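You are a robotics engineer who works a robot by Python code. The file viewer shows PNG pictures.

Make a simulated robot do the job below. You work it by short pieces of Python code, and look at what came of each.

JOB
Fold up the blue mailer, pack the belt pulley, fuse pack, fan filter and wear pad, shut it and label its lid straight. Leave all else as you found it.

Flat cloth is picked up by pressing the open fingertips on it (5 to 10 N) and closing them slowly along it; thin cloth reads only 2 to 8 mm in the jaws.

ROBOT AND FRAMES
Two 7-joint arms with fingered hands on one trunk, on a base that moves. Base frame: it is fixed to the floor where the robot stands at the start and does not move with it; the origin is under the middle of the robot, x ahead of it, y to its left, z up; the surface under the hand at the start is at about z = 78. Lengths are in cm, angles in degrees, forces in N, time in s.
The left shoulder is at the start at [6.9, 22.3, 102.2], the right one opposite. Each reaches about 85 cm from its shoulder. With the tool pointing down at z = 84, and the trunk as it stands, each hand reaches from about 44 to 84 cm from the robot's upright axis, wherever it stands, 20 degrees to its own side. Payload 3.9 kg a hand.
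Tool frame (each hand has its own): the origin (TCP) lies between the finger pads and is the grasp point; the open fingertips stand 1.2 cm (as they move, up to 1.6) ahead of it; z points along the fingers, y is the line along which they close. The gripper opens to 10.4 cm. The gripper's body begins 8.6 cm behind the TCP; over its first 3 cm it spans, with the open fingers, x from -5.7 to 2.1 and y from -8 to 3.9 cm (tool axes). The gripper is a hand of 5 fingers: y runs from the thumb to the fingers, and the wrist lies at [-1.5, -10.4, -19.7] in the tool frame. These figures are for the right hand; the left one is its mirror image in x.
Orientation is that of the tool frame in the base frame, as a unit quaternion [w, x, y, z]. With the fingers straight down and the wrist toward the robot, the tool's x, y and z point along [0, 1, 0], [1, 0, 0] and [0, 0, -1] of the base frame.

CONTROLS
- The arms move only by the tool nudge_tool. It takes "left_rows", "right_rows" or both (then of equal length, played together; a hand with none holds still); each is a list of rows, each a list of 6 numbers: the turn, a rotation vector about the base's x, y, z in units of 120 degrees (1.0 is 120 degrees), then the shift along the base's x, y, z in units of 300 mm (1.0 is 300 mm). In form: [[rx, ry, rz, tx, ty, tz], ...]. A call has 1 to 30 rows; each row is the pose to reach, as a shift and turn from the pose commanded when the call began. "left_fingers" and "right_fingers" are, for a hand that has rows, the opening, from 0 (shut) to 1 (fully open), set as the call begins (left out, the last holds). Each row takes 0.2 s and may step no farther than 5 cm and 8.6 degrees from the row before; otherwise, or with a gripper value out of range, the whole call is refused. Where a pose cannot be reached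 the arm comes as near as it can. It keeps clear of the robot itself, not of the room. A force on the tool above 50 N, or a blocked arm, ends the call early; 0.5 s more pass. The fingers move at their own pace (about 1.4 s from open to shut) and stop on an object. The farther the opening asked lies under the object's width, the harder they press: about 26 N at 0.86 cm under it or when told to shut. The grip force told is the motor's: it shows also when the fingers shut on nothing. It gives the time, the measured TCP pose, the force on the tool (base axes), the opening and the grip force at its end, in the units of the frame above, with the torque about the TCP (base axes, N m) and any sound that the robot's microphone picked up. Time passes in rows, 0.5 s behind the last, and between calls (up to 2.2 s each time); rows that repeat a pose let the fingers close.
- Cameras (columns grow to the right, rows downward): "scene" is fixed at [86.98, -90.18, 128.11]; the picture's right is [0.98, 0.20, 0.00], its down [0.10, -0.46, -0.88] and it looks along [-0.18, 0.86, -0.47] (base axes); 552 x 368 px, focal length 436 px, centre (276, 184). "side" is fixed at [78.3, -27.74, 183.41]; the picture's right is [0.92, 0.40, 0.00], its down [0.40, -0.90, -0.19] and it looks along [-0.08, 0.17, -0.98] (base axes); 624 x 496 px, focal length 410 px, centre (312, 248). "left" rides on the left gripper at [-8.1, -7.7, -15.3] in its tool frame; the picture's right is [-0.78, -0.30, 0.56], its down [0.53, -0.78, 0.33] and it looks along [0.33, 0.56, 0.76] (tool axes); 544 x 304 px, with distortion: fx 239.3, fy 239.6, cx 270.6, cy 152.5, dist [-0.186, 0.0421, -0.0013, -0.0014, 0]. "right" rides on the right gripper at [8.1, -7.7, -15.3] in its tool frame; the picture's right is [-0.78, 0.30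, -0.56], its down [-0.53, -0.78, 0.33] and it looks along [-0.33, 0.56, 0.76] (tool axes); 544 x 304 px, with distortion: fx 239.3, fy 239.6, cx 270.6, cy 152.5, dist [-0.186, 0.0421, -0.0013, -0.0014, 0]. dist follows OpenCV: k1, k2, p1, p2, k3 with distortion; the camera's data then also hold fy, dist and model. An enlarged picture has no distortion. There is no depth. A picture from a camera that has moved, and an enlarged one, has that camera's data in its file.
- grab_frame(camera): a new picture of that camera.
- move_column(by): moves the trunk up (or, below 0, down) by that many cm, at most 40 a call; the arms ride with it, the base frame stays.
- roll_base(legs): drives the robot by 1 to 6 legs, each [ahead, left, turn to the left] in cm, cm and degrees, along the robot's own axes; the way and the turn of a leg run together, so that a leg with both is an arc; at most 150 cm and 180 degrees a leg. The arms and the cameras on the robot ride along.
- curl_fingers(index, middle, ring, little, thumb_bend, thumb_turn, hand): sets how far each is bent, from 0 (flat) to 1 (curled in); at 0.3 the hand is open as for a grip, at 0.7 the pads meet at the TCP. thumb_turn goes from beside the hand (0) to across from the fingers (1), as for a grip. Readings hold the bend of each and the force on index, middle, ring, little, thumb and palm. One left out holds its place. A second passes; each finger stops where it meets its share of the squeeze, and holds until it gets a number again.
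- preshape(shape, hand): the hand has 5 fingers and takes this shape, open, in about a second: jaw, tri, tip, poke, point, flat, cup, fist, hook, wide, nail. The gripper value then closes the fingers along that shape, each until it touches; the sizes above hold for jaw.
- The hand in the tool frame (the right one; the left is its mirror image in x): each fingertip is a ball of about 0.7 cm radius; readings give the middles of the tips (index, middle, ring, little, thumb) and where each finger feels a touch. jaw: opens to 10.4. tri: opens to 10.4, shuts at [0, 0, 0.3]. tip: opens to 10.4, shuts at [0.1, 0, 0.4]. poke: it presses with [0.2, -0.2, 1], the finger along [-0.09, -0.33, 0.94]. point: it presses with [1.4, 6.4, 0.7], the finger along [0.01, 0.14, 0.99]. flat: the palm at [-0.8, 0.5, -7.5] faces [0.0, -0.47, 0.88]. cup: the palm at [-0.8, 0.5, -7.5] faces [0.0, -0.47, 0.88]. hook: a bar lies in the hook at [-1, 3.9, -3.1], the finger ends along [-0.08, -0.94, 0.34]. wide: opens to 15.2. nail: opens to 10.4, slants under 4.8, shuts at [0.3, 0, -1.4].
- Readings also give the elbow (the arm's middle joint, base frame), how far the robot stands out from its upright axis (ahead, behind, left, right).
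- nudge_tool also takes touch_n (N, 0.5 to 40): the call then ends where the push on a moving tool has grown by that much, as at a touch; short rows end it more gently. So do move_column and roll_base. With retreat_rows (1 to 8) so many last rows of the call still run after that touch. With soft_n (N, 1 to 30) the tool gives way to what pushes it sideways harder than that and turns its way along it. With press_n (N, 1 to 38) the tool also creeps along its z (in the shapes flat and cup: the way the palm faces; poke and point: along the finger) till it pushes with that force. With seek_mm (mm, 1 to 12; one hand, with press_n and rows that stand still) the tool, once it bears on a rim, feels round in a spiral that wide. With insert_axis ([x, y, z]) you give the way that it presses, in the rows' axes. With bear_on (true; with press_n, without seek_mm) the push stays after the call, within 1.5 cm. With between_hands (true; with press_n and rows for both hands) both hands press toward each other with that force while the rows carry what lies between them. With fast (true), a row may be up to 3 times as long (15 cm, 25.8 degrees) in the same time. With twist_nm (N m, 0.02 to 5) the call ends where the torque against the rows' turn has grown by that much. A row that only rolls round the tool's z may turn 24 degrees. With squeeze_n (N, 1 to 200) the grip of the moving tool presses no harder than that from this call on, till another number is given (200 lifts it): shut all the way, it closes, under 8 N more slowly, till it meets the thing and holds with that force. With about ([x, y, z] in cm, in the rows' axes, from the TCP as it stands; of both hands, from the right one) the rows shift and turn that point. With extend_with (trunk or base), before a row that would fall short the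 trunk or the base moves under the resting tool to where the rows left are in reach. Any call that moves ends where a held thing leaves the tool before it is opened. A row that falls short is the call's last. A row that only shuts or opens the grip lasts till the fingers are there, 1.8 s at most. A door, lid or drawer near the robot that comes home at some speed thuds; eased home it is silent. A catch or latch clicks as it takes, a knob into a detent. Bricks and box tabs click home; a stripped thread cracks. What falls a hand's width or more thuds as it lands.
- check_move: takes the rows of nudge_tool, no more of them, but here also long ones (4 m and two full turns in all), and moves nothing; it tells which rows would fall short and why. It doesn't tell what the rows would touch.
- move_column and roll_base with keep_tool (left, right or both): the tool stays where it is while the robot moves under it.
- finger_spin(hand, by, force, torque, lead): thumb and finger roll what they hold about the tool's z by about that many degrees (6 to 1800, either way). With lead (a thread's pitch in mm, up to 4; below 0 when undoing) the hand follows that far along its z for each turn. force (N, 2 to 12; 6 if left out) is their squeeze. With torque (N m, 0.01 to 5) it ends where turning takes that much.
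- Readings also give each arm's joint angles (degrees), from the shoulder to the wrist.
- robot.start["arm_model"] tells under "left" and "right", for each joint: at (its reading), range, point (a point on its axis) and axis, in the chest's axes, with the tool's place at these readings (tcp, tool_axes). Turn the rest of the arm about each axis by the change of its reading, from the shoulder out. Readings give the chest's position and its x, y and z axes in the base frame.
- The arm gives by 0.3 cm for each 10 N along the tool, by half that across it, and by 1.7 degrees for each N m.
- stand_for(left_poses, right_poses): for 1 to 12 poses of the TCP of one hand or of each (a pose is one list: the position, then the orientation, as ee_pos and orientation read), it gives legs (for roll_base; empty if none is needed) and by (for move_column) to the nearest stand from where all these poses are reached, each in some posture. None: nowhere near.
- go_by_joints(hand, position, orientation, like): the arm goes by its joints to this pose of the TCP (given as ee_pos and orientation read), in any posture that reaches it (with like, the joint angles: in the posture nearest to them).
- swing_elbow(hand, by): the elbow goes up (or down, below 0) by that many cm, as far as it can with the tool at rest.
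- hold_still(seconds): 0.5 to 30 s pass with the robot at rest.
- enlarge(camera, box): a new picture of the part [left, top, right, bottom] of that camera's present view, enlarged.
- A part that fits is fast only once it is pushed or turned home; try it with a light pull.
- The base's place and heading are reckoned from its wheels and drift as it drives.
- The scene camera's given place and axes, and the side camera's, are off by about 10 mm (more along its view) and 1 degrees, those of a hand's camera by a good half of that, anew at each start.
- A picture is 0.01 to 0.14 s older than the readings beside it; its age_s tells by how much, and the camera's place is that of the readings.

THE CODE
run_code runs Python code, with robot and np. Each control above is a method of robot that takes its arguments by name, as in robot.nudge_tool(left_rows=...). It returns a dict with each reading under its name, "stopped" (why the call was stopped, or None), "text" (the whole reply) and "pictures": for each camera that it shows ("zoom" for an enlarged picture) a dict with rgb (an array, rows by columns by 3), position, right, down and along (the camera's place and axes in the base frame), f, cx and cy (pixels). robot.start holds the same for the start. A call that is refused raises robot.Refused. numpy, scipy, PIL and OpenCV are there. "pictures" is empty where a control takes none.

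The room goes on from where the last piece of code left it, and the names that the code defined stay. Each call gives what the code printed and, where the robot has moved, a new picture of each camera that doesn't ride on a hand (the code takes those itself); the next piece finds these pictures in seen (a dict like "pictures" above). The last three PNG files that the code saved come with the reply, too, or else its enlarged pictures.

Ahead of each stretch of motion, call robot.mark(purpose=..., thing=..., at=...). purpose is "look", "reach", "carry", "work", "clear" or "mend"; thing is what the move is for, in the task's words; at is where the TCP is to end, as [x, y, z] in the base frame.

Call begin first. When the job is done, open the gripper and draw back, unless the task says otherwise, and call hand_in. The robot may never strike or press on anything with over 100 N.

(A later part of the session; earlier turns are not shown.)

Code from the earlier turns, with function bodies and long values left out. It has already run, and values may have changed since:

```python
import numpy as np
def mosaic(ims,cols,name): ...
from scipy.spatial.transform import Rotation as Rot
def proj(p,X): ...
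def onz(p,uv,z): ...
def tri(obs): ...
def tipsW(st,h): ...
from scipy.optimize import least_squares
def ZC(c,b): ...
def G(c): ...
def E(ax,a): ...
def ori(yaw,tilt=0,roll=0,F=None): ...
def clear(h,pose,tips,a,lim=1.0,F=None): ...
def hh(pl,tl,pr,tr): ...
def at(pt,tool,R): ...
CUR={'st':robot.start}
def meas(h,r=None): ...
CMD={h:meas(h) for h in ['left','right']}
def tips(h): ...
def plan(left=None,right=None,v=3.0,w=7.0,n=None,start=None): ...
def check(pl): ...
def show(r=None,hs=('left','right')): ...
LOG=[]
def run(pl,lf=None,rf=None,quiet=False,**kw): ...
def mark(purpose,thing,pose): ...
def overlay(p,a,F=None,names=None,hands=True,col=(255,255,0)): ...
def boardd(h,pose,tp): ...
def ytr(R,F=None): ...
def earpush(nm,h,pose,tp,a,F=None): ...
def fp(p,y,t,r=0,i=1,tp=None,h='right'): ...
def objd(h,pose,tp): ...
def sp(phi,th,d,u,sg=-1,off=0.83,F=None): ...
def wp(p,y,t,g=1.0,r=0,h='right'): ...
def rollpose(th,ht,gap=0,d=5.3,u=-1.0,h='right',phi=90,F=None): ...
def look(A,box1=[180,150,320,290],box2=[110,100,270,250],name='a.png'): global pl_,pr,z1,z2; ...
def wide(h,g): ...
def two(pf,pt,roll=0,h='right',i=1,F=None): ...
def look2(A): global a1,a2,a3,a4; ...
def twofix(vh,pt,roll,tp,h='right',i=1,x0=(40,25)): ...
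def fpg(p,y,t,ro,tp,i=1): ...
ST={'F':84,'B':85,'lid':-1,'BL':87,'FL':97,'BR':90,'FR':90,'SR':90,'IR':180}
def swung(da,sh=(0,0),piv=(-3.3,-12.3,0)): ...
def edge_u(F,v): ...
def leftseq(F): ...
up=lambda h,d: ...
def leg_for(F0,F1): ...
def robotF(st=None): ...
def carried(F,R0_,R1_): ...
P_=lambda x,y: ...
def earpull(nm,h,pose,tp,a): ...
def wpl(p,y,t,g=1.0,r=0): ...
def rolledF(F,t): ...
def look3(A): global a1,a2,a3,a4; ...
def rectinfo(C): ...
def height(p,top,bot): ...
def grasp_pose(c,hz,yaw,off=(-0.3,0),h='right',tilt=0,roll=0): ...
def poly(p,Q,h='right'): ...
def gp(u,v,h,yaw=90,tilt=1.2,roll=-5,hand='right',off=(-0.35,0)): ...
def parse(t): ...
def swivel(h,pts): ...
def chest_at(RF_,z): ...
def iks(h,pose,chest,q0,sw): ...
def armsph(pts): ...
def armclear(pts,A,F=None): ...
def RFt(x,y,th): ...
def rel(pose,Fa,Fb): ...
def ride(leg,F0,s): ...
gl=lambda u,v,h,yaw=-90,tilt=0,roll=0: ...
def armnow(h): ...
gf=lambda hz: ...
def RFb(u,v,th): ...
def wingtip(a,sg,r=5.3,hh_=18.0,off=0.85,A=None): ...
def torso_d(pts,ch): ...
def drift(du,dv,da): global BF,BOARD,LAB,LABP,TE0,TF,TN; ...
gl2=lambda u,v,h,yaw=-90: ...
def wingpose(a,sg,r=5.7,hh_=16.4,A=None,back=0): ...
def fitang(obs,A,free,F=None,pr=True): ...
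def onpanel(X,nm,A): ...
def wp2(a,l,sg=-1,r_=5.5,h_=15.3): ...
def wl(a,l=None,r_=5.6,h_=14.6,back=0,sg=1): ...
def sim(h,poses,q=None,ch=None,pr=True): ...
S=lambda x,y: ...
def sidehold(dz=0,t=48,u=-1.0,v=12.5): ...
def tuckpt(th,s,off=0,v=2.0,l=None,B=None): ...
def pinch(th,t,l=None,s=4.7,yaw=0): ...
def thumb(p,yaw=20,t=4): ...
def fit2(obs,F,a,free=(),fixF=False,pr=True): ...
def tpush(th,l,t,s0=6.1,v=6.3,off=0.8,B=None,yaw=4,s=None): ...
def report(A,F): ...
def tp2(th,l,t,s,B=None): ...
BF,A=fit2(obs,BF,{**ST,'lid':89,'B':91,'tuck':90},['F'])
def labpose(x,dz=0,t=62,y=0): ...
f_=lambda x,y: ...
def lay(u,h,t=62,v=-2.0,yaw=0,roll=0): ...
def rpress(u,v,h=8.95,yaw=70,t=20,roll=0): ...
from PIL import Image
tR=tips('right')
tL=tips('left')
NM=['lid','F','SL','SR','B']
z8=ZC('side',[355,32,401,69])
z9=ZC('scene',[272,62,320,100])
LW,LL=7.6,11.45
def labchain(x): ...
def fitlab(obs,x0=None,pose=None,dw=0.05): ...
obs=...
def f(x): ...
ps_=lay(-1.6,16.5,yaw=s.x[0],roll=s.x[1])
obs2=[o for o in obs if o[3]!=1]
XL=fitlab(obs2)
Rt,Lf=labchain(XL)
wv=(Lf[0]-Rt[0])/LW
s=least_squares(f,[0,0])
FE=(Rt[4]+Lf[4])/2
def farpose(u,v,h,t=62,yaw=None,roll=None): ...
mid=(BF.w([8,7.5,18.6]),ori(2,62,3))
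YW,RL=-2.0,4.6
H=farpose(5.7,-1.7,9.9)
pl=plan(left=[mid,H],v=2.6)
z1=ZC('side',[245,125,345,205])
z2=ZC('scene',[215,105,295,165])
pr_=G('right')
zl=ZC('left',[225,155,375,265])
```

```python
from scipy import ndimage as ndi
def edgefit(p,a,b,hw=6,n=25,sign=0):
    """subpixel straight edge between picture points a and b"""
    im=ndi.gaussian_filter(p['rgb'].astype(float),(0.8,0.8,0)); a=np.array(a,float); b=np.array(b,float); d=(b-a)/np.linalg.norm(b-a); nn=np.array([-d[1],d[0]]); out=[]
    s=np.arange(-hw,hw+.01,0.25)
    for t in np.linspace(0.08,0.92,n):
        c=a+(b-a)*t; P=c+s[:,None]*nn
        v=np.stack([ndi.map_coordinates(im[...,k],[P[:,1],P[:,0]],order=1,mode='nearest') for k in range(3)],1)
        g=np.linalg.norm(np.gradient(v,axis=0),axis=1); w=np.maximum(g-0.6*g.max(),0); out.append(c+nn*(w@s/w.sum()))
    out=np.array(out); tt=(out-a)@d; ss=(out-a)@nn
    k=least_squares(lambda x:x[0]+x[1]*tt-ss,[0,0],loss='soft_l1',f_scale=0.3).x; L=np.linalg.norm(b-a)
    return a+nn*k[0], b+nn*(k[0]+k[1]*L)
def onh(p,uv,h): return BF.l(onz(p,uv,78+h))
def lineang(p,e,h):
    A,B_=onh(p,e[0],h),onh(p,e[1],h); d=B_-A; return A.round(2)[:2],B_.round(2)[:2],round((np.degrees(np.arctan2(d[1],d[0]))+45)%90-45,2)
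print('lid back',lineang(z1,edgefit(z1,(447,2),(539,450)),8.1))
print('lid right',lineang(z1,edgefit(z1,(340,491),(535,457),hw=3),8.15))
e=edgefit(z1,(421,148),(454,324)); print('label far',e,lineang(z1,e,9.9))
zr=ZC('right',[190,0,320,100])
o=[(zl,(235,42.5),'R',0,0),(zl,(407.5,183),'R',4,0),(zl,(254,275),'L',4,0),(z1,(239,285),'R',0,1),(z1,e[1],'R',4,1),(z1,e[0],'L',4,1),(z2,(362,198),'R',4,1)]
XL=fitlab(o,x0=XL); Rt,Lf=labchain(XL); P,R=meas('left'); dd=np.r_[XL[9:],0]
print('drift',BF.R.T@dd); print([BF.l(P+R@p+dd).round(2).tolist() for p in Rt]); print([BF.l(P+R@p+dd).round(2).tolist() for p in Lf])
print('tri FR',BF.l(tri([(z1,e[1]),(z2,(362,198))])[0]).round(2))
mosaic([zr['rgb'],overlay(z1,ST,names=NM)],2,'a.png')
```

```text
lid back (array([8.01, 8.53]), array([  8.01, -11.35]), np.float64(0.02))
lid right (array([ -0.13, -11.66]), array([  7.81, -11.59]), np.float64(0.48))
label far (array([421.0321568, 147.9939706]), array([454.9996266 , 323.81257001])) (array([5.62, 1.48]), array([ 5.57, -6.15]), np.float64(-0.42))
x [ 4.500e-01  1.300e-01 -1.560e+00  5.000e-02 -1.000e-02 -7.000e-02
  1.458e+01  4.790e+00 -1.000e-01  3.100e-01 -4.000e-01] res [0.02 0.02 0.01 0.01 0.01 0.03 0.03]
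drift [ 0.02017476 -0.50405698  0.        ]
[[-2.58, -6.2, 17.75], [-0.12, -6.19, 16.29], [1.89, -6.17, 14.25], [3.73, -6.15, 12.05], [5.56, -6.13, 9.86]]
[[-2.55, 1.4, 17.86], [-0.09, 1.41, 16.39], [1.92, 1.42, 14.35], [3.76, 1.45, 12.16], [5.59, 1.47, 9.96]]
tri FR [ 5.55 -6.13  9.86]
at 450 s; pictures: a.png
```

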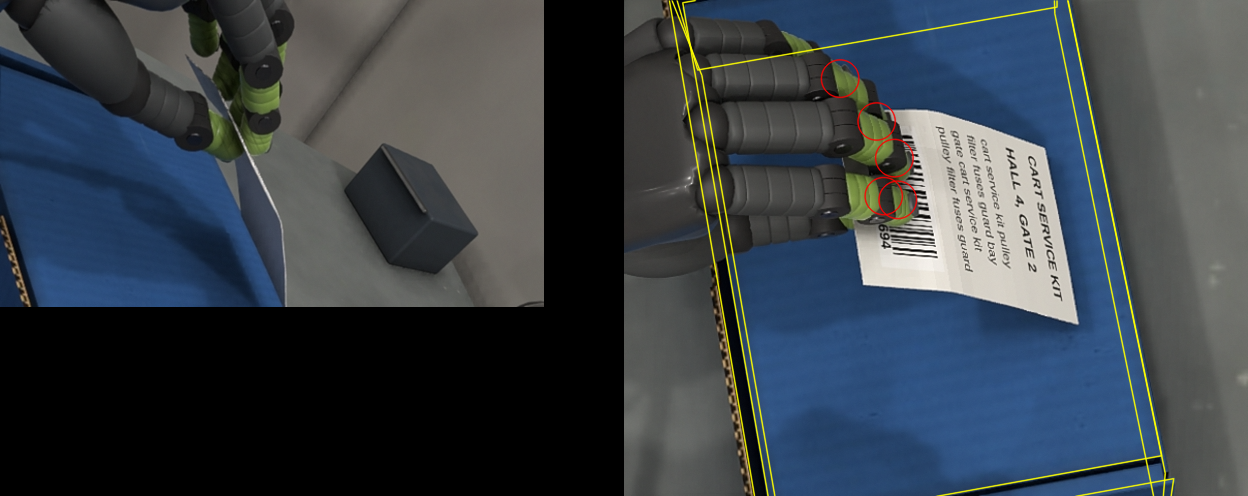

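```python
b1=ZC('scene',[465,250,552,355]); b2=ZC('scene',[392,225,492,305]); b3=ZC('side',[385,410,455,468]); b4=ZC('side',[368,345,443,415])
mosaic([b1['rgb'],b2['rgb'],b3['rgb'],b4['rgb']],2,'a.png')
```

```text
at 450 s; pictures: a.png
```

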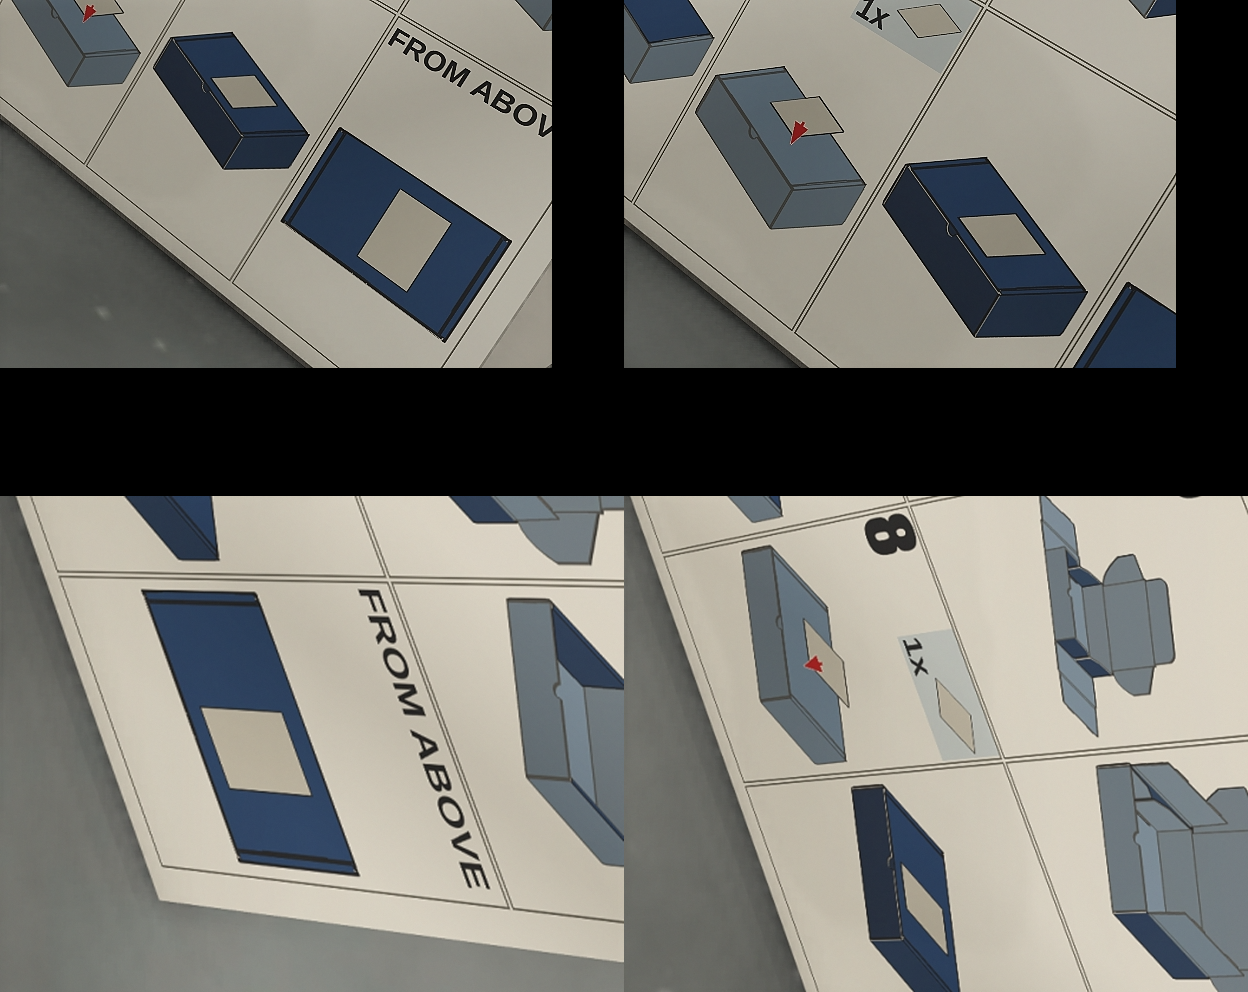

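```python
DD=BF.R.T@dd; print('true-model offset',DD.round(2))
FE=(Rt[4]+Lf[4])/2; PIN=np.array([0.15,0.05,0.35]); P,R=meas('left')
print('pinch',BF.l(P+R@PIN).round(2),'far',BF.l(P+R@FE).round(2),'chord',np.linalg.norm(FE-PIN).round(2), 'ytr',ytr(R))
tLo=wide('left',0.06); tRc=wide('right',0.15); print(tLo.round(2)); print(tRc.round(2))
YW,RL=-1.8,3.9
for t in (62,57,52,47):
    for h in (10.3,10.7):
        p=lay(-3.15,h,t=t,v=-1.5,yaw=YW,roll=RL)
        wvv=BF.R.T@p[1]@((Lf[0]-Rt[0])/LW)
        print(t,h,'wv',wvv.round(3),'shut',min((v[1],v[0],k) for k,v in clear('left',p,tL,ST,lim=9).items()),'open',min((v[1],v[0],k) for k,v in clear('left',p,tLo,ST,lim=9).items()),[hh(p,tL,rpress(4.3,0,yaw=y,t=1),tRc) for y in (70,85)])
```

```text
true-model offset [ 0.02 -0.5   0.  ]
pinch [-0.94 -2.18 16.81] far [ 5.56 -1.83  9.91] chord 9.49 ytr [-2.1 61.9  4.7]
[[-0.6   1.16  0.54]
 [ 1.1   1.16  0.56]
 [ 2.71  1.25  0.16]
 [ 4.22  1.45 -1.15]
 [-0.   -1.26  0.44]]
[[ 0.61  1.85  0.68]
 [-1.09  1.85  0.73]
 [-2.71  1.92  0.33]
 [-4.26  2.12 -1.11]
 [ 0.   -1.95  0.6 ]]
Traceback (most recent call last):
  File "code238", line 11, in <module>
    print(t,h,'wv',wvv.round(3),'shut',min((v[1],v[0],k) for k,v in clear('left',p,tL,ST,lim=9).items()),'open',min((v[1],v[0],k) for k,v in clear('left',p,tLo,ST,lim=9).items()),[hh(p,tL,rpress(4.3,0,yaw=y,t=1),tRc) for y in (70,85)])
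                                                                                                                                             ~~~~~^^^^^^^^^^^^^^^^^^^^^^^
  File "code14", line 72, in clear
    P,r,N=handW(h,pose,tips); res={}
          ~~~~~^^^^^^^^^^^^^
  File "code14", line 41, in handW
    S,N=handsph(h,tips); return S[:,:3]@pose[1].T+pose[0],S[:,3],N
        ~~~~~~~^^^^^^^^
  File "code41", line 10, in handsph
    c=chain(MCP[i],T[i],LL[i]); seg(c[0],c[1],1.0,0.9,5,nm+'1'); seg(c[1],c[2],.9,.78,4,nm+'2'); seg(c[2],c[3],.78,.66,3,nm+'3')
                        ~~^^^
TypeError: 'float' object is not subscriptable
at 450 s; pictures: none, as the robot has not moved
```

```python
LL=np.array([[4.7,2.5,1.75],[5.2,3.1,1.7],[4.9,2.9,1.7],[3.9,2.0,1.55]]); LBL=11.45
def labchain(x):
    R=Rot.from_rotvec(x[3:6]).as_matrix(); p=np.array(x[:3],float); wv=R@[1,0,0]; pts=[p.copy()]; a=0
    for k in range(4):
        if k: a+=x[5+k]
        p=p+R@np.array([0,-np.sin(np.radians(a)),np.cos(np.radians(a))])*LBL/4; pts.append(p.copy())
    pts=np.array(pts); return pts-wv*LW/2, pts+wv*LW/2
for t in (62,57,52,47):
    for h in (10.3,10.7):
        p=lay(-3.15,h,t=t,v=-1.5,yaw=YW,roll=RL)
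        wvv=BF.R.T@p[1]@((Lf[0]-Rt[0])/LW)
        print(t,h,'wv',wvv.round(3),'shut',min((v[1],v[0],k) for k,v in clear('left',p,tL,ST,lim=9).items()),'open',min((v[1],v[0],k) for k,v in clear('left',p,tLo,ST,lim=9).items()),[hh(p,tL,rpress(4.3,0,yaw=y,t=1),tRc) for y in (70,85)])
```

```text
62 10.3 wv [-0.001  1.     0.   ] shut (0.45, 'thumb2', 'lid') open (-0.14, 'thumb2', 'lid') [(4.0, 'index3', 'thumb2'), (4.8, 'middle3', 'index2')]
62 10.7 wv [-0.001  1.     0.   ] shut (0.85, 'thumb2', 'lid') open (0.26, 'thumb2', 'lid') [(3.9, 'index3', 'thumb2'), (4.8, 'middle3', 'index2')]
57 10.3 wv [-0.006  1.     0.003] shut (0.68, 'thumb2', 'lid') open (0.12, 'thumb2', 'lid') [(3.9, 'index3', 'thumb2'), (4.8, 'middle3', 'index2')]
57 10.7 wv [-0.006  1.     0.003] shut (1.08, 'thumb2', 'lid') open (0.52, 'thumb2', 'lid') [(3.9, 'index3', 'thumb2'), (4.8, 'middle3', 'index2')]
52 10.3 wv [-0.012  1.     0.007] shut (0.91, 'thumb3', 'lid') open (0.25, 'thumb3', 'lid') [(3.9, 'index3', 'thumb2'), (4.8, 'middle3', 'index2')]
52 10.7 wv [-0.012  1.     0.007] shut (1.31, 'thumb3', 'lid') open (0.65, 'thumb3', 'lid') [(3.9, 'index3', 'thumb2'), (4.8, 'middle3', 'index2')]
47 10.3 wv [-0.017  1.     0.011] shut (0.94, 'thumb3', 'lid') open (0.32, 'thumb3', 'lid') [(3.9, 'index3', 'thumb2'), (4.7, 'middle2', 'index2')]
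47 10.7 wv [-0.017  1.     0.011] shut (1.34, 'thumb3', 'lid') open (0.72, 'thumb3', 'lid') [(3.8, 'index3', 'thumb2'), (4.7, 'middle2', 'index1')]
at 450 s; pictures: none, as the robot has not moved
```

```python
R0=ori(YW,62,RL); Rv=lambda a:BF.R@E('y',a)@BF.R.T
Tp=at(BF.w([5.8,-1.5,8.25]),FE,R0); pin0=BF.l(Tp[0]+R0@PIN); print('pinch at touch',pin0.round(2))
d0=pin0-[5.8,pin0[1],8.2]; a0=np.degrees(np.arctan2(d0[2],-d0[0])); r0=np.hypot(d0[0],d0[2]); print(a0,r0)
def arc(s):
    a=np.radians(a0+(14.2-a0)*s); rr=r0+(9.4-r0)*s+0.06*np.sin(np.pi*s)
    return at(BF.w([5.8-rr*np.cos(a),pin0[1],8.2+rr*np.sin(a)]),PIN,Rv(8*s)@R0)
print([ (BF.l(arc(s)[0]+arc(s)[1]@PIN).round(2).tolist(),ytr(arc(s)[1]).tolist()) for s in (0,.5,1)])
seg1=[(CMD['left'][0]+(Tp[0]-CMD['left'][0])*s,Rot.from_rotvec(Rot.from_matrix(R0@CMD['left'][1].T).as_rotvec()*s).as_matrix()@CMD['left'][1]) for s in (0.25,0.62,1.0)]
LP=seg1+[arc(s) for s in (0.1,0.22,0.36,0.5,0.64,0.77,0.88,0.96,1.0)]
RW=(BF.w([3.2,-17.5,13.5]),ori(70,4,0))
RP=plan(right=[RW],n=len(LP))['right']; print(len(RP),len(LP))
for a,b in list(zip(LP,RP))[::3]+[(LP[-1],RP[-1])]:
    print(min((v[1],v[0],k) for k,v in clear('left',a,tL,ST,lim=12).items()),min((v[1],v[0],k) for k,v in clear('right',b,tRc,ST,lim=15).items()),hh(a,tL,b,tRc),boardd('right',b,tRc))
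pl={'left':LP,'right':RP}; check(pl)
```

```text
pinch at touch [-0.71 -1.79 15.15]
46.88866479027319 9.522843088634602
[([-0.71, -1.79, 15.15], [-1.8, 62.0, 3.9]), ([-2.4, -1.79, 13.04], [-2.1, 58.0, 3.8]), ([-3.31, -1.79, 10.51], [-2.3, 54.0, 3.6])]
12 12
(6.5, 'thumb2', 'lid') (10.59, 'index3', 'SR') (14.5, 'cam', 'index3') 18.2
(4.96, 'thumb2', 'lid') (8.88, 'index3', 'SR') (13.9, 'index1', 'index1') 16.8
(3.37, 'thumb2', 'lid') (7.22, 'index3', 'SR') (12.9, 'index1', 'index1') 15.9
(1.61, 'thumb2', 'lid') (5.6, 'index3', 'SR') (12.7, 'index2', 'index2') 15.0
(1.02, 'thumb2', 'lid') (4.9, 'index3', 'SR') (12.8, 'index2', 'index2') 14.2
check: every row is in reach
left fingertips at the last pose, as now bent (base frame): [[54.3, 5.8, 88.9], [53.4, 7.2, 88.8], [52.1, 8.3, 89.0], [50.5, 9.0, 89.8], [53.4, 5.9, 88.0]]
right fingertips at the last pose, as now bent (base frame): [[66.6, 0.0, 91.2], [68.3, 0.6, 91.3], [70.0, 0.3, 91.7], [70.5, 4.2, 94.3], [70.3, -10.6, 92.0]]
at 450 s; pictures: scene, side
```

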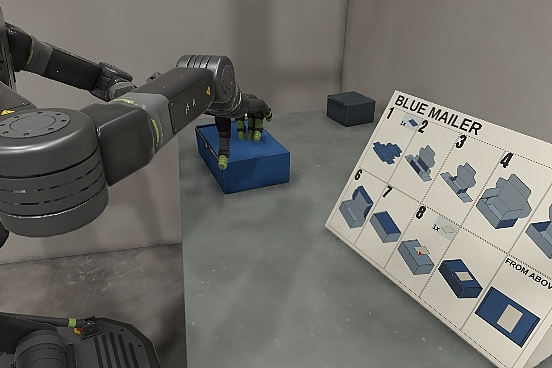

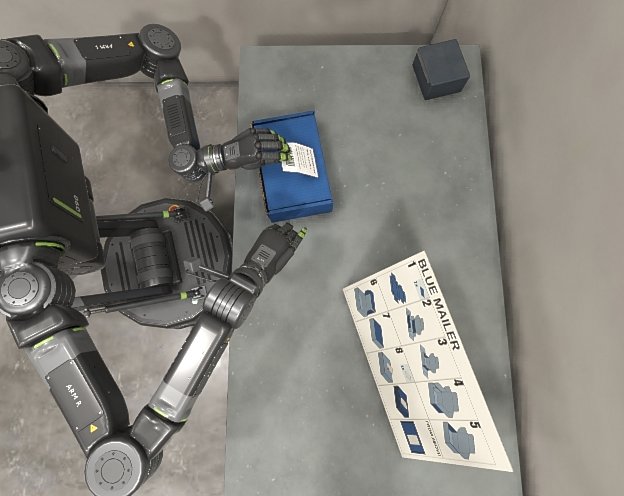

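```python
mark('carry','label',LP[-1])
r=run(pl,rf=0.15)
z1=ZC('side',[245,125,345,205]); z2=ZC('scene',[215,105,295,165]); pr_=G('right'); zl=ZC('left',[225,135,395,265])
mosaic([z1['rgb'],z2['rgb'],pr_['rgb'],zl['rgb']],2,'a.png'); print(tips('right').round(2).tolist())
```

```text
>> left_touch: [[-0.58, 0.09, 0.26], [1.06, 0.02, 0.41], -, -, [0.16, 0.09, 0.21]] | left joints allow a turn about the tool's z of: [100.0, -90.0] | right joints allow a turn about the tool's z of: [210.0, -120.0]
t 453.4 stopped: None {}
  left tcp(box) [-3.63 -1.92 10.55] err [ 0.    0.02 -0.11] 0.3 F(box) [ 0.1 -0.2 -0.4] ff [4.2, 2.5, 0.0, 0.1, 6.9, 0.1] open 0.0 q [58, 22, -91, 114, 142, 84, -94]
  right tcp(box) [  3.11 -17.44  13.72] err [-0.09  0.06  0.22] 0.5 F(box) [-0.  -0.4 -0.6] ff [0.1, 0.0, 0.0, 0.0, 0.0, 0.1] open 2.28 q [88, 49, -81, 85, 107, -58, -34]
[[0.6, 1.89, 0.43], [-1.09, 1.86, 0.38], [-2.81, 1.88, 0.0], [-4.31, 2.07, -1.25], [-0.04, -1.87, 0.31]]
at 453 s; pictures: scene, side, a.png
```

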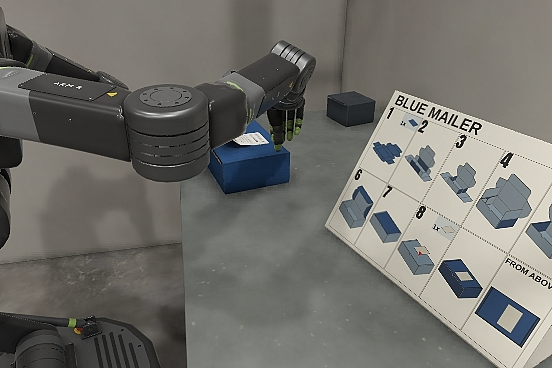

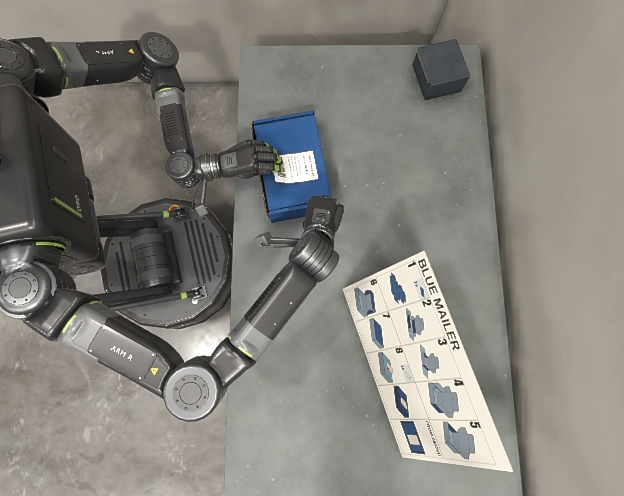

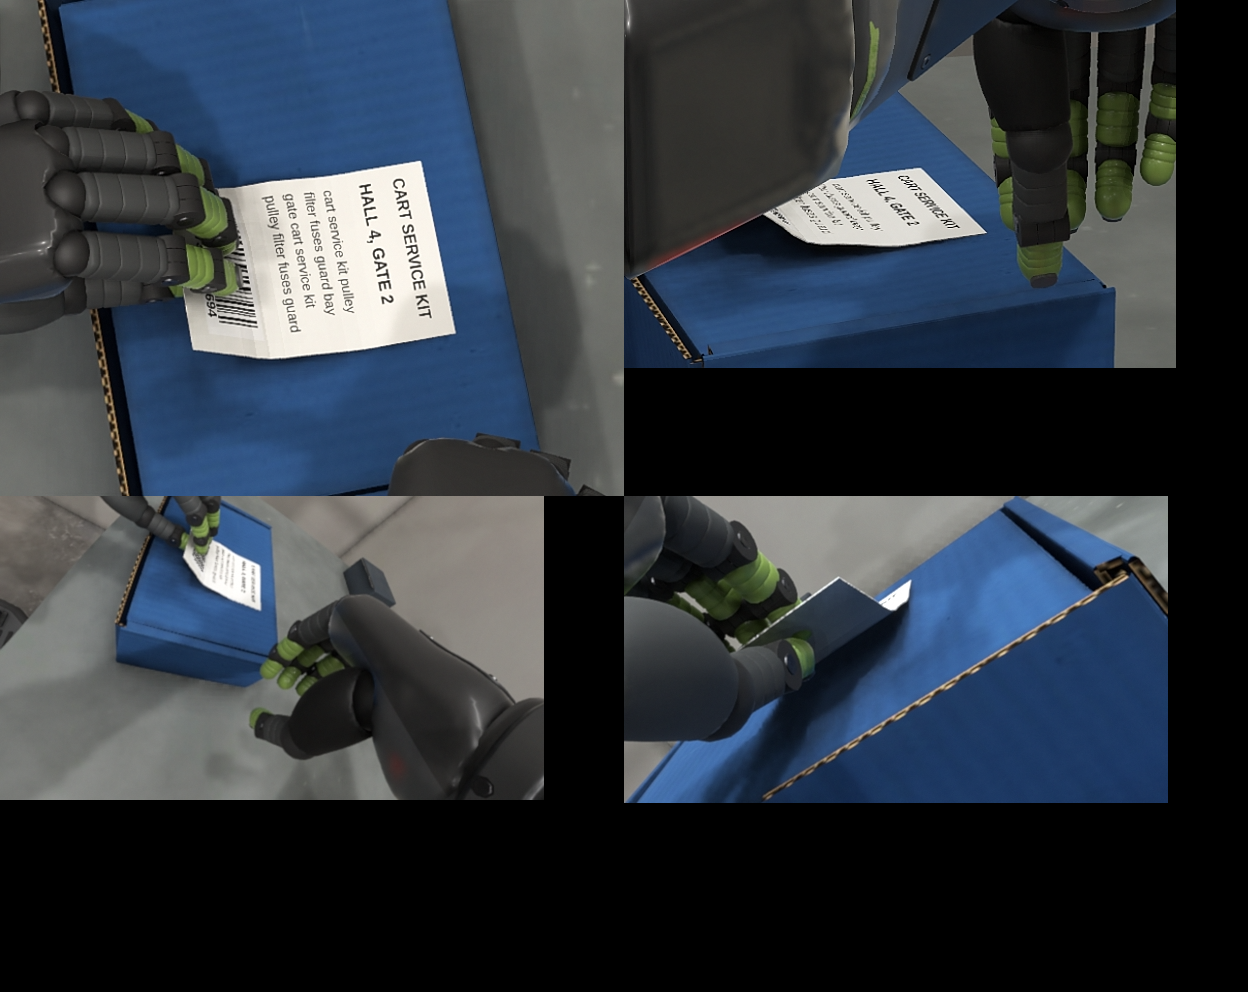

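```python
print('lid back',lineang(z1,edgefit(z1,(447,2),(535,430)),8.1))
print('label far',lineang(z1,edgefit(z1,(421,161),(455,333)),8.25))
print('label right',lineang(z1,edgefit(z1,(360,350),(455,333)),8.25))
print('label left',lineang(z1,edgefit(z1,(325,177),(421,161)),8.25))
zr=ZC('right',[170,25,300,125])
print('tri FR',BF.l(tri([(z1,(455,333)),(z2,(362,233))])[0]).round(2),'FL',BF.l(tri([(z1,(421,161)),(z2,(296,168))])[0]).round(2))
Q=[BF.w([5.8,1.8,8.25]),BF.w([5.8,-5.8,8.25]),BF.w([-5.65,-5.8,8.25]),BF.w([-5.65,1.8,8.25])]
mosaic([poly(zr,Q),poly(z1,Q)],2,'a.png')
tRc=tips('right')
def rdab(u,v,h,yaw=80,t=1.2): return at(BF.w([u,v,h]),(tRc[0]+tRc[1]+2*tRc[4])/4,ori(yaw,t,0))
for y in (70,80,90):
    p=rdab(4.2,-1.8,8.95,yaw=y); print(y,[BF.l(p[0]+p[1]@t_).round(2).tolist() for t_ in tRc],hh(meas('left'),tL,p,tRc)); sim('right',[p])
```

```text
lid back (array([8.  , 8.53]), array([  8.01, -10.5 ]), np.float64(0.04))
label far (array([5.64, 1.68]), array([ 5.64, -5.91]), np.float64(0.02))
label right (array([ 1.72, -5.89]), array([ 5.63, -5.9 ]), np.float64(-0.17))
label left (array([1.66, 1.76]), array([5.65, 1.72]), np.float64(-0.5))
tri FR [ 5.62 -5.91  8.26] FL [5.64 1.68 8.26]
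70 [[4.15, 0.23, 8.92], [5.73, -0.38, 8.97], [7.35, -0.96, 9.35], [8.81, -1.31, 10.6], [3.46, -3.53, 8.96]] (4.6, 'index3', 'thumb2')
    [ 4.1 -1.8  9.3] [89, 25, -87, 73, 97, -52, -21] e 0.0 sw 87 d 53 torso 27
80 [[3.8, 0.19, 8.92], [5.46, -0.14, 8.97], [7.15, -0.42, 9.35], [8.66, -0.52, 10.6], [3.77, -3.63, 8.96]] (5.1, 'index3', 'thumb2')
    [ 4.1 -1.8  9.3] [87, 22, -85, 67, 104, -57, -37] e 0.0 sw 84 d 55 torso 28
90 [[3.46, 0.09, 8.92], [5.15, 0.06, 8.97], [6.87, 0.07, 9.35], [8.37, 0.23, 10.6], [4.1, -3.67, 8.96]] (5.0, 'middle3', 'index2')
    [ 4.1 -1.8  9.3] [87, 19, -82, 60, 109, -64, -51] e 0.0 sw 81 d 57 torso 28
at 453 s; pictures: a.png
```

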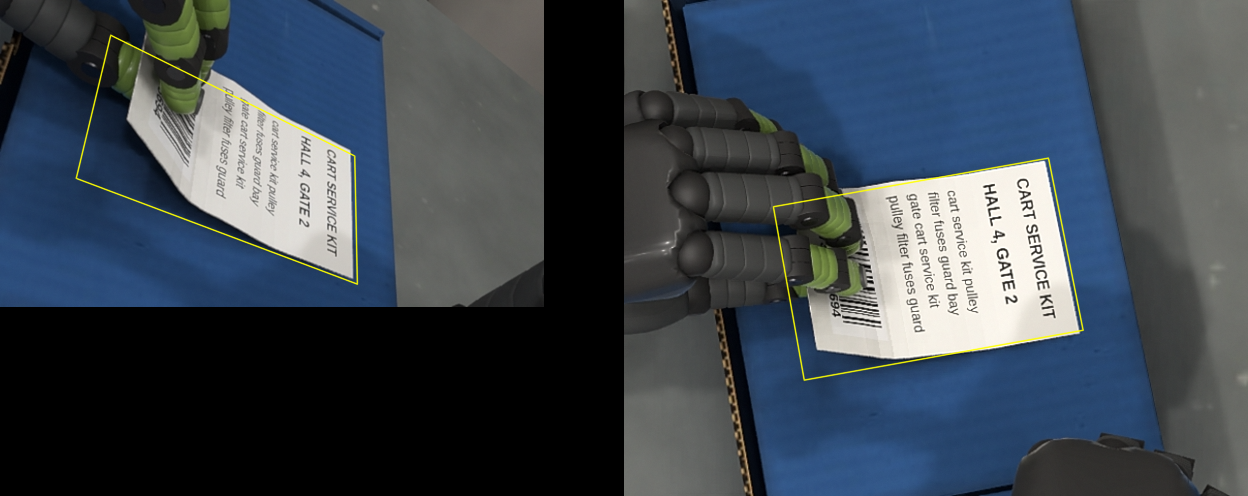

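```python
U1,V1=3.6,-1.9
Pa=rdab(U1,V1,10.3); Pb=rdab(U1,V1,8.5)
RP=plan(right=[rdab(3.5,-7.0,12.2,yaw=77,t=2),Pa],v=2.6)['right']
RP=RP+[rdab(U1,V1,h) for h in (9.5,8.95,8.65,8.5,8.5,8.5)]
for b in RP[::2]: print(BF.l(b[0]).round(1),min((v[1],v[0],k) for k,v in clear('right',b,tRc,ST,lim=15).items()),hh(meas('left'),tL,b,tRc))
mark('work','label',Pb)
r=run({'right':RP})
print([BF.l(t_).round(2).tolist() for t_ in tipsW(CUR['st'],'right')]); show(r,('left',))
z2=ZC('scene',[215,105,295,165]); zr=ZC('right',[130,40,380,210]); zl=ZC('left',[225,135,395,265]); z1=ZC('side',[245,125,345,205])
mosaic([z1['rgb'],z2['rgb'],zr['rgb'],zl['rgb']],2,'a.png')
```

```text
[  3.2 -16.7  13.5] (4.76, 'index3', 'SR') (11.9, 'index2', 'index2')
[  3.3 -11.8  13.2] (3.99, 'index3', 'lid') (8.1, 'index2', 'index2')
[ 3.4 -7.1 12.6] (3.26, 'thumb3', 'lid') (5.4, 'index3', 'index3')
[ 3.4 -2.6 11. ] (1.71, 'thumb3', 'lid') (4.7, 'middle3', 'index3')
[ 3.5 -1.9  9.9] (0.56, 'thumb3', 'lid') (4.7, 'index3', 'thumb3')
[ 3.5 -1.9  9. ] (-0.29, 'thumb3', 'lid') (4.6, 'index3', 'thumb2')
[ 3.5 -1.9  8.9] (-0.44, 'thumb3', 'lid') (4.6, 'index3', 'thumb2')
  >> left_mean force: [0.15, 0.17, -0.29] | left_touch: [[-0.6, 0.13, 0.29], [1.13, 0.01, 0.44], -, -, [0.1, -0.01, 0.37]] | right_mean force: [0.12, -1.06, 7.27] | right_touch: [-, -, -, -, [0.43, -2.21, 1.19]] | right joints allow a turn about the tool's z of: [180.0, -50.0]
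t 456.7 stopped: None {}
  right tcp(box) [ 3.39 -1.84  9.25] err [-0.07  0.04  0.39] 0.2 F(box) [-0.7 -0.5  7.2] ff [0.0, 0.0, 0.0, 0.0, 7.1, 0.0] open 2.41 q [87, 24, -85, 70, 103, -56, -35]
[[3.13, 0.13, 8.87], [4.79, -0.19, 8.91], [6.48, -0.48, 9.29], [7.99, -0.58, 10.54], [3.1, -3.68, 8.9]]
t 456.7 stopped: None {}
  left tcp(box) [-3.63 -1.88 10.6 ] err [-0.    0.06 -0.06] 0.3 F(box) [-0.4  0.5  0.3] ff [3.8, 2.6, 0.0, 0.0, 6.8, 0.0] open 0.0 q [58, 22, -91, 114, 142, 84, -94]
at 457 s; pictures: scene, side, a.png
```

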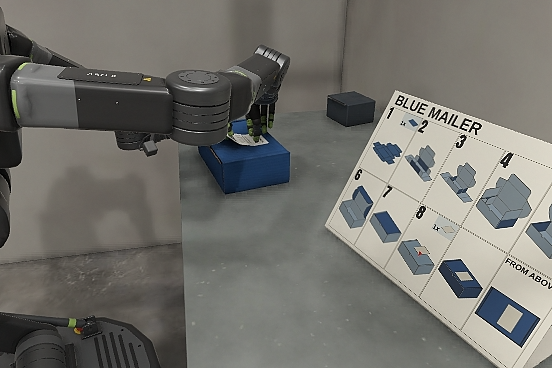

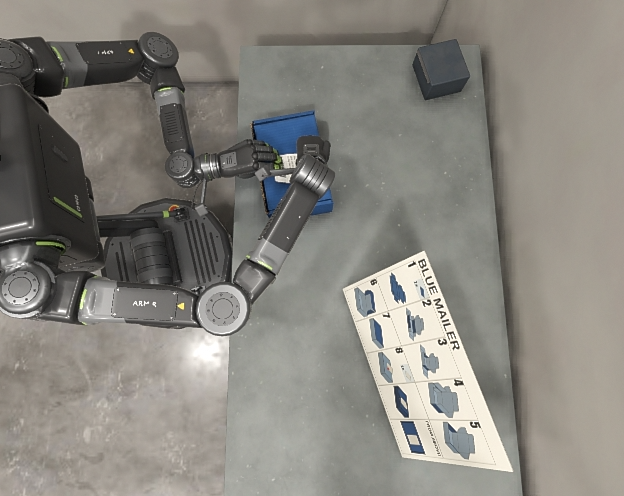

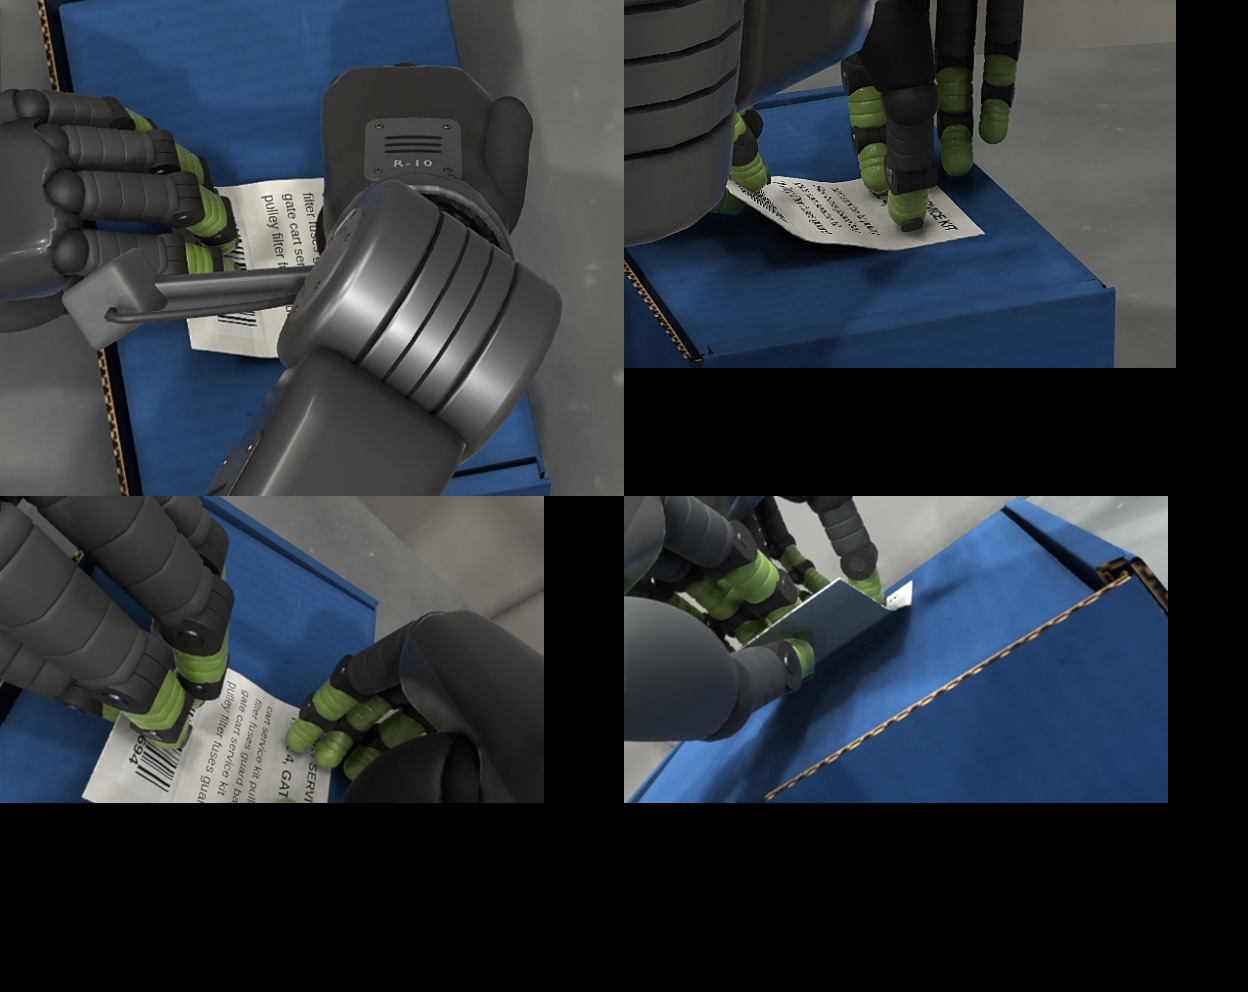

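```python
P0,R0l=CMD['left']; off=lambda du,dv,dh,R=None:(P0+BF.R@[du,dv,dh],R0l if R is None else R)
LP=[off(0,0,0.1),off(0,0,0.2),off(-0.3,0,0.25),off(-1.0,0,0.3),off(-2.0,0,0.4),off(-3.1,0,0.5),off(-4.1,0.2,0.9),off(-4.8,1.0,1.8),off(-5.1,2.6,2.9),off(-5.2,4.6,3.8),off(-5.2,6.4,4.4),off(-5.2,7.3,4.7)]
Pc,Rc=CMD['right']; th=Pc+Rc@tRc[4]
def rroll(s): return at(th-[0,0,0.1*s],tRc[4],ori(80,1.2-5.2*s,0))
RP=[rroll(min(1,(i+1)/3)) for i in range(len(LP))]
tLo=wide('left',0.11)
for a,b in list(zip(LP,RP))[1::2]: print(BF.l(a[0]).round(1),min((v[1],v[0],k) for k,v in clear('left',a,tLo,ST,lim=15).items()),hh(a,tLo,b,tRc))
sim('left',LP[5::3]); sim('right',RP[-1:])
pl={'left':LP,'right':RP}; check(pl)
```

```text
[-3.6 -1.9 10.9] (0.27, 'thumb3', 'lid') (4.0, 'index3', 'thumb2')
[-4.6 -1.9 11. ] (0.37, 'thumb3', 'lid') (4.8, 'index3', 'thumb2')
[-6.7 -1.9 11.2] (0.57, 'thumb3', 'lid') (6.7, 'index3', 'thumb1')
[-8.4 -0.9 12.5] (2.04, 'thumb3', 'F') (7.4, 'index1', 'cam')
[-8.8  2.7 14.5] (4.08, 'thumb3', 'F') (8.8, 'index3', 'palm')
[-8.8  5.4 15.4] (4.96, 'thumb3', 'lid') (9.2, 'index3', 'palm')
    [-6.7 -1.9 11.2] [57, 23, -92, 119, 140, 88, -96] e 0.0 sw 67 d 35 torso 12
    [-8.7  0.7 13.6] [58, 28, -91, 127, 142, 90, -99] e 0.0 sw 68 d 32 torso 10
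    [-8.8  5.4 15.4] [60, 37, -89, 133, 145, 87, -98] e 0.0 sw 73 d 29 torso 10
    [ 3.5 -1.9  8.6] [89, 21, -87, 67, 102, -60, -33] e 0.0 sw 86 d 55 torso 27
check: every row is in reach
left fingertips at the last pose, as now bent (base frame): [[45.8, 8.6, 93.6], [45.0, 10.1, 93.5], [43.6, 11.1, 93.7], [42.0, 11.9, 94.5], [44.9, 8.8, 92.7]]
right fingertips at the last pose, as now bent (base frame): [[57.7, 11.5, 86.1], [59.2, 12.3, 86.1], [60.8, 13.0, 86.5], [62.0, 13.9, 87.7], [59.9, 8.4, 86.5]]
at 457 s; pictures: scene, side
```

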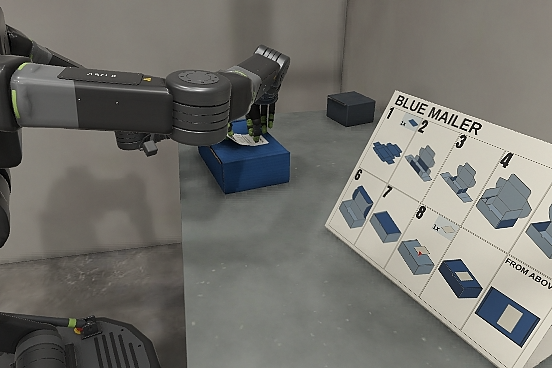

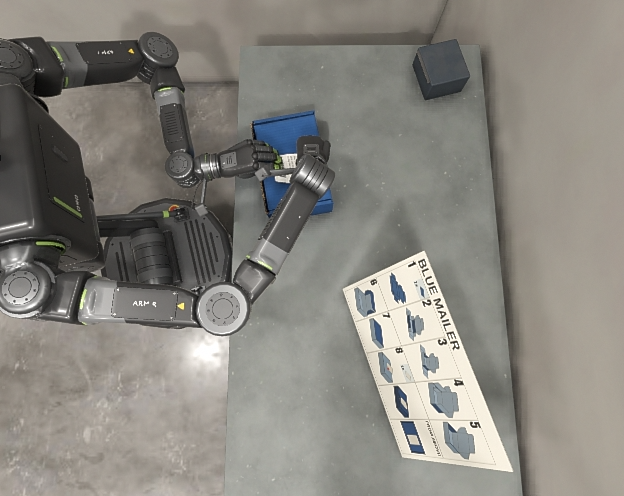

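```python
LP=[off(0,0,0.18),off(0,0,0.3),off(-0.3,0,0.35),off(-1.0,0,0.4),off(-2.0,0,0.45),off(-3.1,0,0.5),off(-4.1,0.2,0.9),off(-4.8,1.0,1.8),off(-5.1,2.6,2.9),off(-5.2,4.6,3.8),off(-5.2,6.4,4.4),off(-5.2,7.3,4.7)]
pl={'left':LP,'right':RP}
mark('clear','label',LP[-1])
r=run(pl,lf=0.09)
print([BF.l(t_).round(2).tolist() for t_ in tipsW(CUR['st'],'right')])
z2=ZC('scene',[215,105,295,165]); zr=ZC('right',[100,60,360,230]); zl=G('left'); z1=ZC('side',[245,125,345,205])
mosaic([z1['rgb'],z2['rgb'],zr['rgb'],zl['rgb']],2,'a.png')
```

```text
>> left_touch: [-, -, -, -, [-0.01, -0.82, 0.07]] | right_touch: [[0.86, 1.97, 1.15], [-1.33, 1.56, 1.2], -, -, -] | left joints allow a turn about the tool's z of: [80.0, -90.0] | right joints allow a turn about the tool's z of: [170.0, -40.0]
t 460.4 stopped: None {}
  left tcp(box) [-8.94  5.31 15.45] err [-0.11 -0.06  0.09] 0.3 F(box) [-0.6 -0.5  0.4] ff [0.0, 0.1, 0.0, 0.1, 0.4, 0.1] open 1.51 q [60, 37, -90, 134, 144, 88, -98]
  right tcp(box) [ 3.4  -1.85  9.48] err [-0.07  0.01  0.89] 1.0 F(box) [-2.5 -3.4 13.4] ff [6.5, 7.0, 0.0, 0.1, 0.0, 0.1] open 2.3 q [89, 22, -86, 68, 102, -59, -33]
[[3.14, 0.09, 8.95], [4.78, -0.31, 9.03], [6.49, -0.49, 9.39], [8.01, -0.5, 10.64], [3.11, -3.71, 9.27]]
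at 461 s; pictures: scene, side, a.png
```

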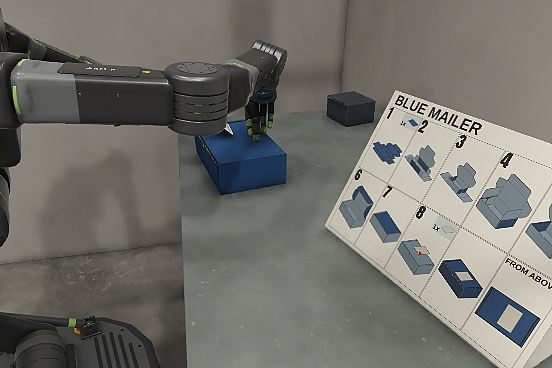

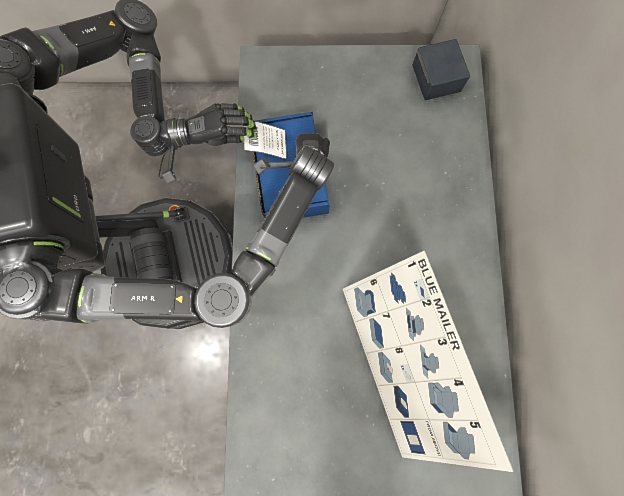

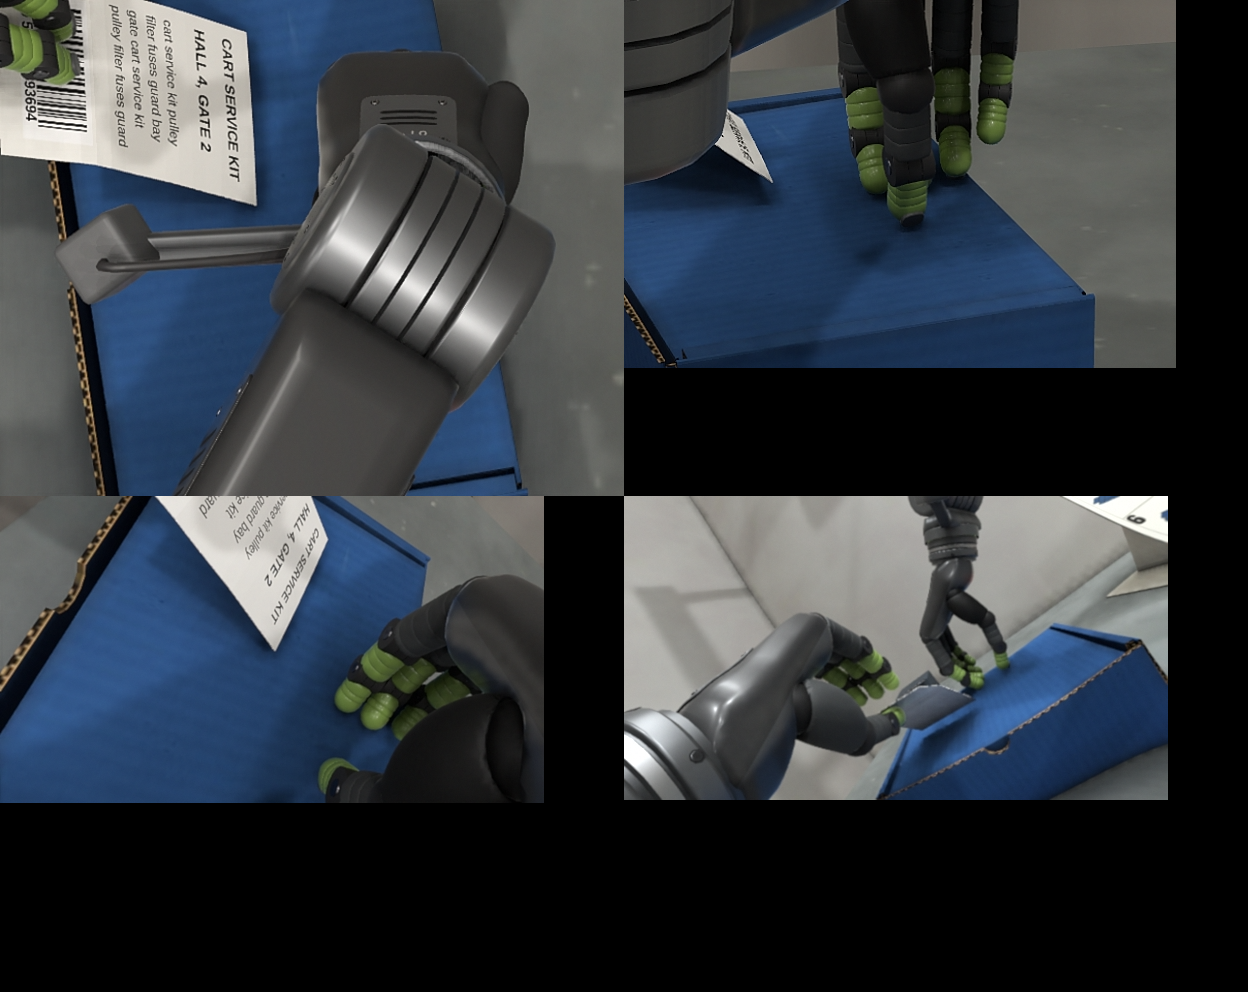

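```python
print(LOG[-1][:2500])
zl=ZC('left',[225,135,395,265]); zl2=ZC('left',[250,170,320,240]); z1=ZC('side',[228,100,306,162]); pr_=G('right'); z2=ZC('scene',[205,110,255,145]); z3=ZC('side',[230,100,386,224])
Image.fromarray(zl['rgb']).resize((1088,614),Image.LANCZOS).save('a.png')
mosaic([z1['rgb'],z2['rgb'],pr_['rgb'],zl2['rgb']],2,'b.png')
Image.fromarray(overlay(z3,ST,names=NM)).resize((1248,992),Image.LANCZOS).save('c.png')
```

```text
time_s: 460.4
left_ee_pos: [44.83, 8.8, 93.45]
left_orientation: [0.191, 0.433, 0.777, 0.414]
left_wrist_force: [-0.2, -0.7, 0.4]
left_moment: [0.02, 0.01, 0.0]
left_opening: 1.51
left_finger_force: 0.1
left_shape: wide
left_bend: [0.65, 0.64, 0.65, 0.65, 0.64, 1.0]
left_finger forces: [0.0, 0.1, 0.0, 0.1, 0.4, 0.1]
left_fingertips: [[-0.54, 1.31, 0.44], [1.07, 1.41, 0.41], [2.75, 1.42, -0.01], [4.3, 1.58, -1.18], [-0.01, -1.53, 0.33]]
left_touch: [-, -, -, -, [-0.01, -0.82, 0.07]]
left_joint angles: [59.8, 36.7, -89.8, 133.5, 143.9, 87.6, -97.5]
left_elbow: [6.5, 21.11, 95.65]
right_ee_pos: [59.02, 10.2, 87.48]
right_orientation: [0.008, -0.222, 0.975, -0.025]
right_wrist_force: [-0.1, -4.2, 13.4]
right_moment: [0.18, 0.04, 0.05]
right_opening: 2.3
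right_finger_force: 0.0
right_shape: wide
right_bend: [0.61, 0.61, 0.61, 0.61, 0.61, 1.0]
right_finger forces: [6.5, 7.0, 0.0, 0.1, 0.0, 0.1]
right_fingertips: [[0.6, 1.89, 0.43], [-1.09, 1.78, 0.36], [-2.81, 1.88, 0.0], [-4.31, 2.07, -1.25], [-0.04, -1.87, 0.31]]
right_touch: [[0.86, 1.97, 1.15], [-1.33, 1.56, 1.2], -, -, -]
right_joint angles: [89.0, 21.6, -86.4, 68.4, 101.7, -59.4, -32.7]
right_elbow: [61.09, -28.27, 108.56]
left joints allow a turn about the tool's z of: [80.0, -90.0]
right joints allow a turn about the tool's z of: [170.0, -40.0]
trunk travel left (down, up): [-23.4, 15.7]
robot x, y, heading: [13.79, -26.59, 41.1]
stands out: [64.7, 40.1, 46.4, 39.5]
chest position: [13.51, -26.56, 111.73]
chest axes: [[0.7481, 0.6575, -0.0895], [-0.6602, 0.7511, 0.0002], [0.0674, 0.0589, 0.996]]
at 461 s; pictures: a.png, b.png, c.png
```

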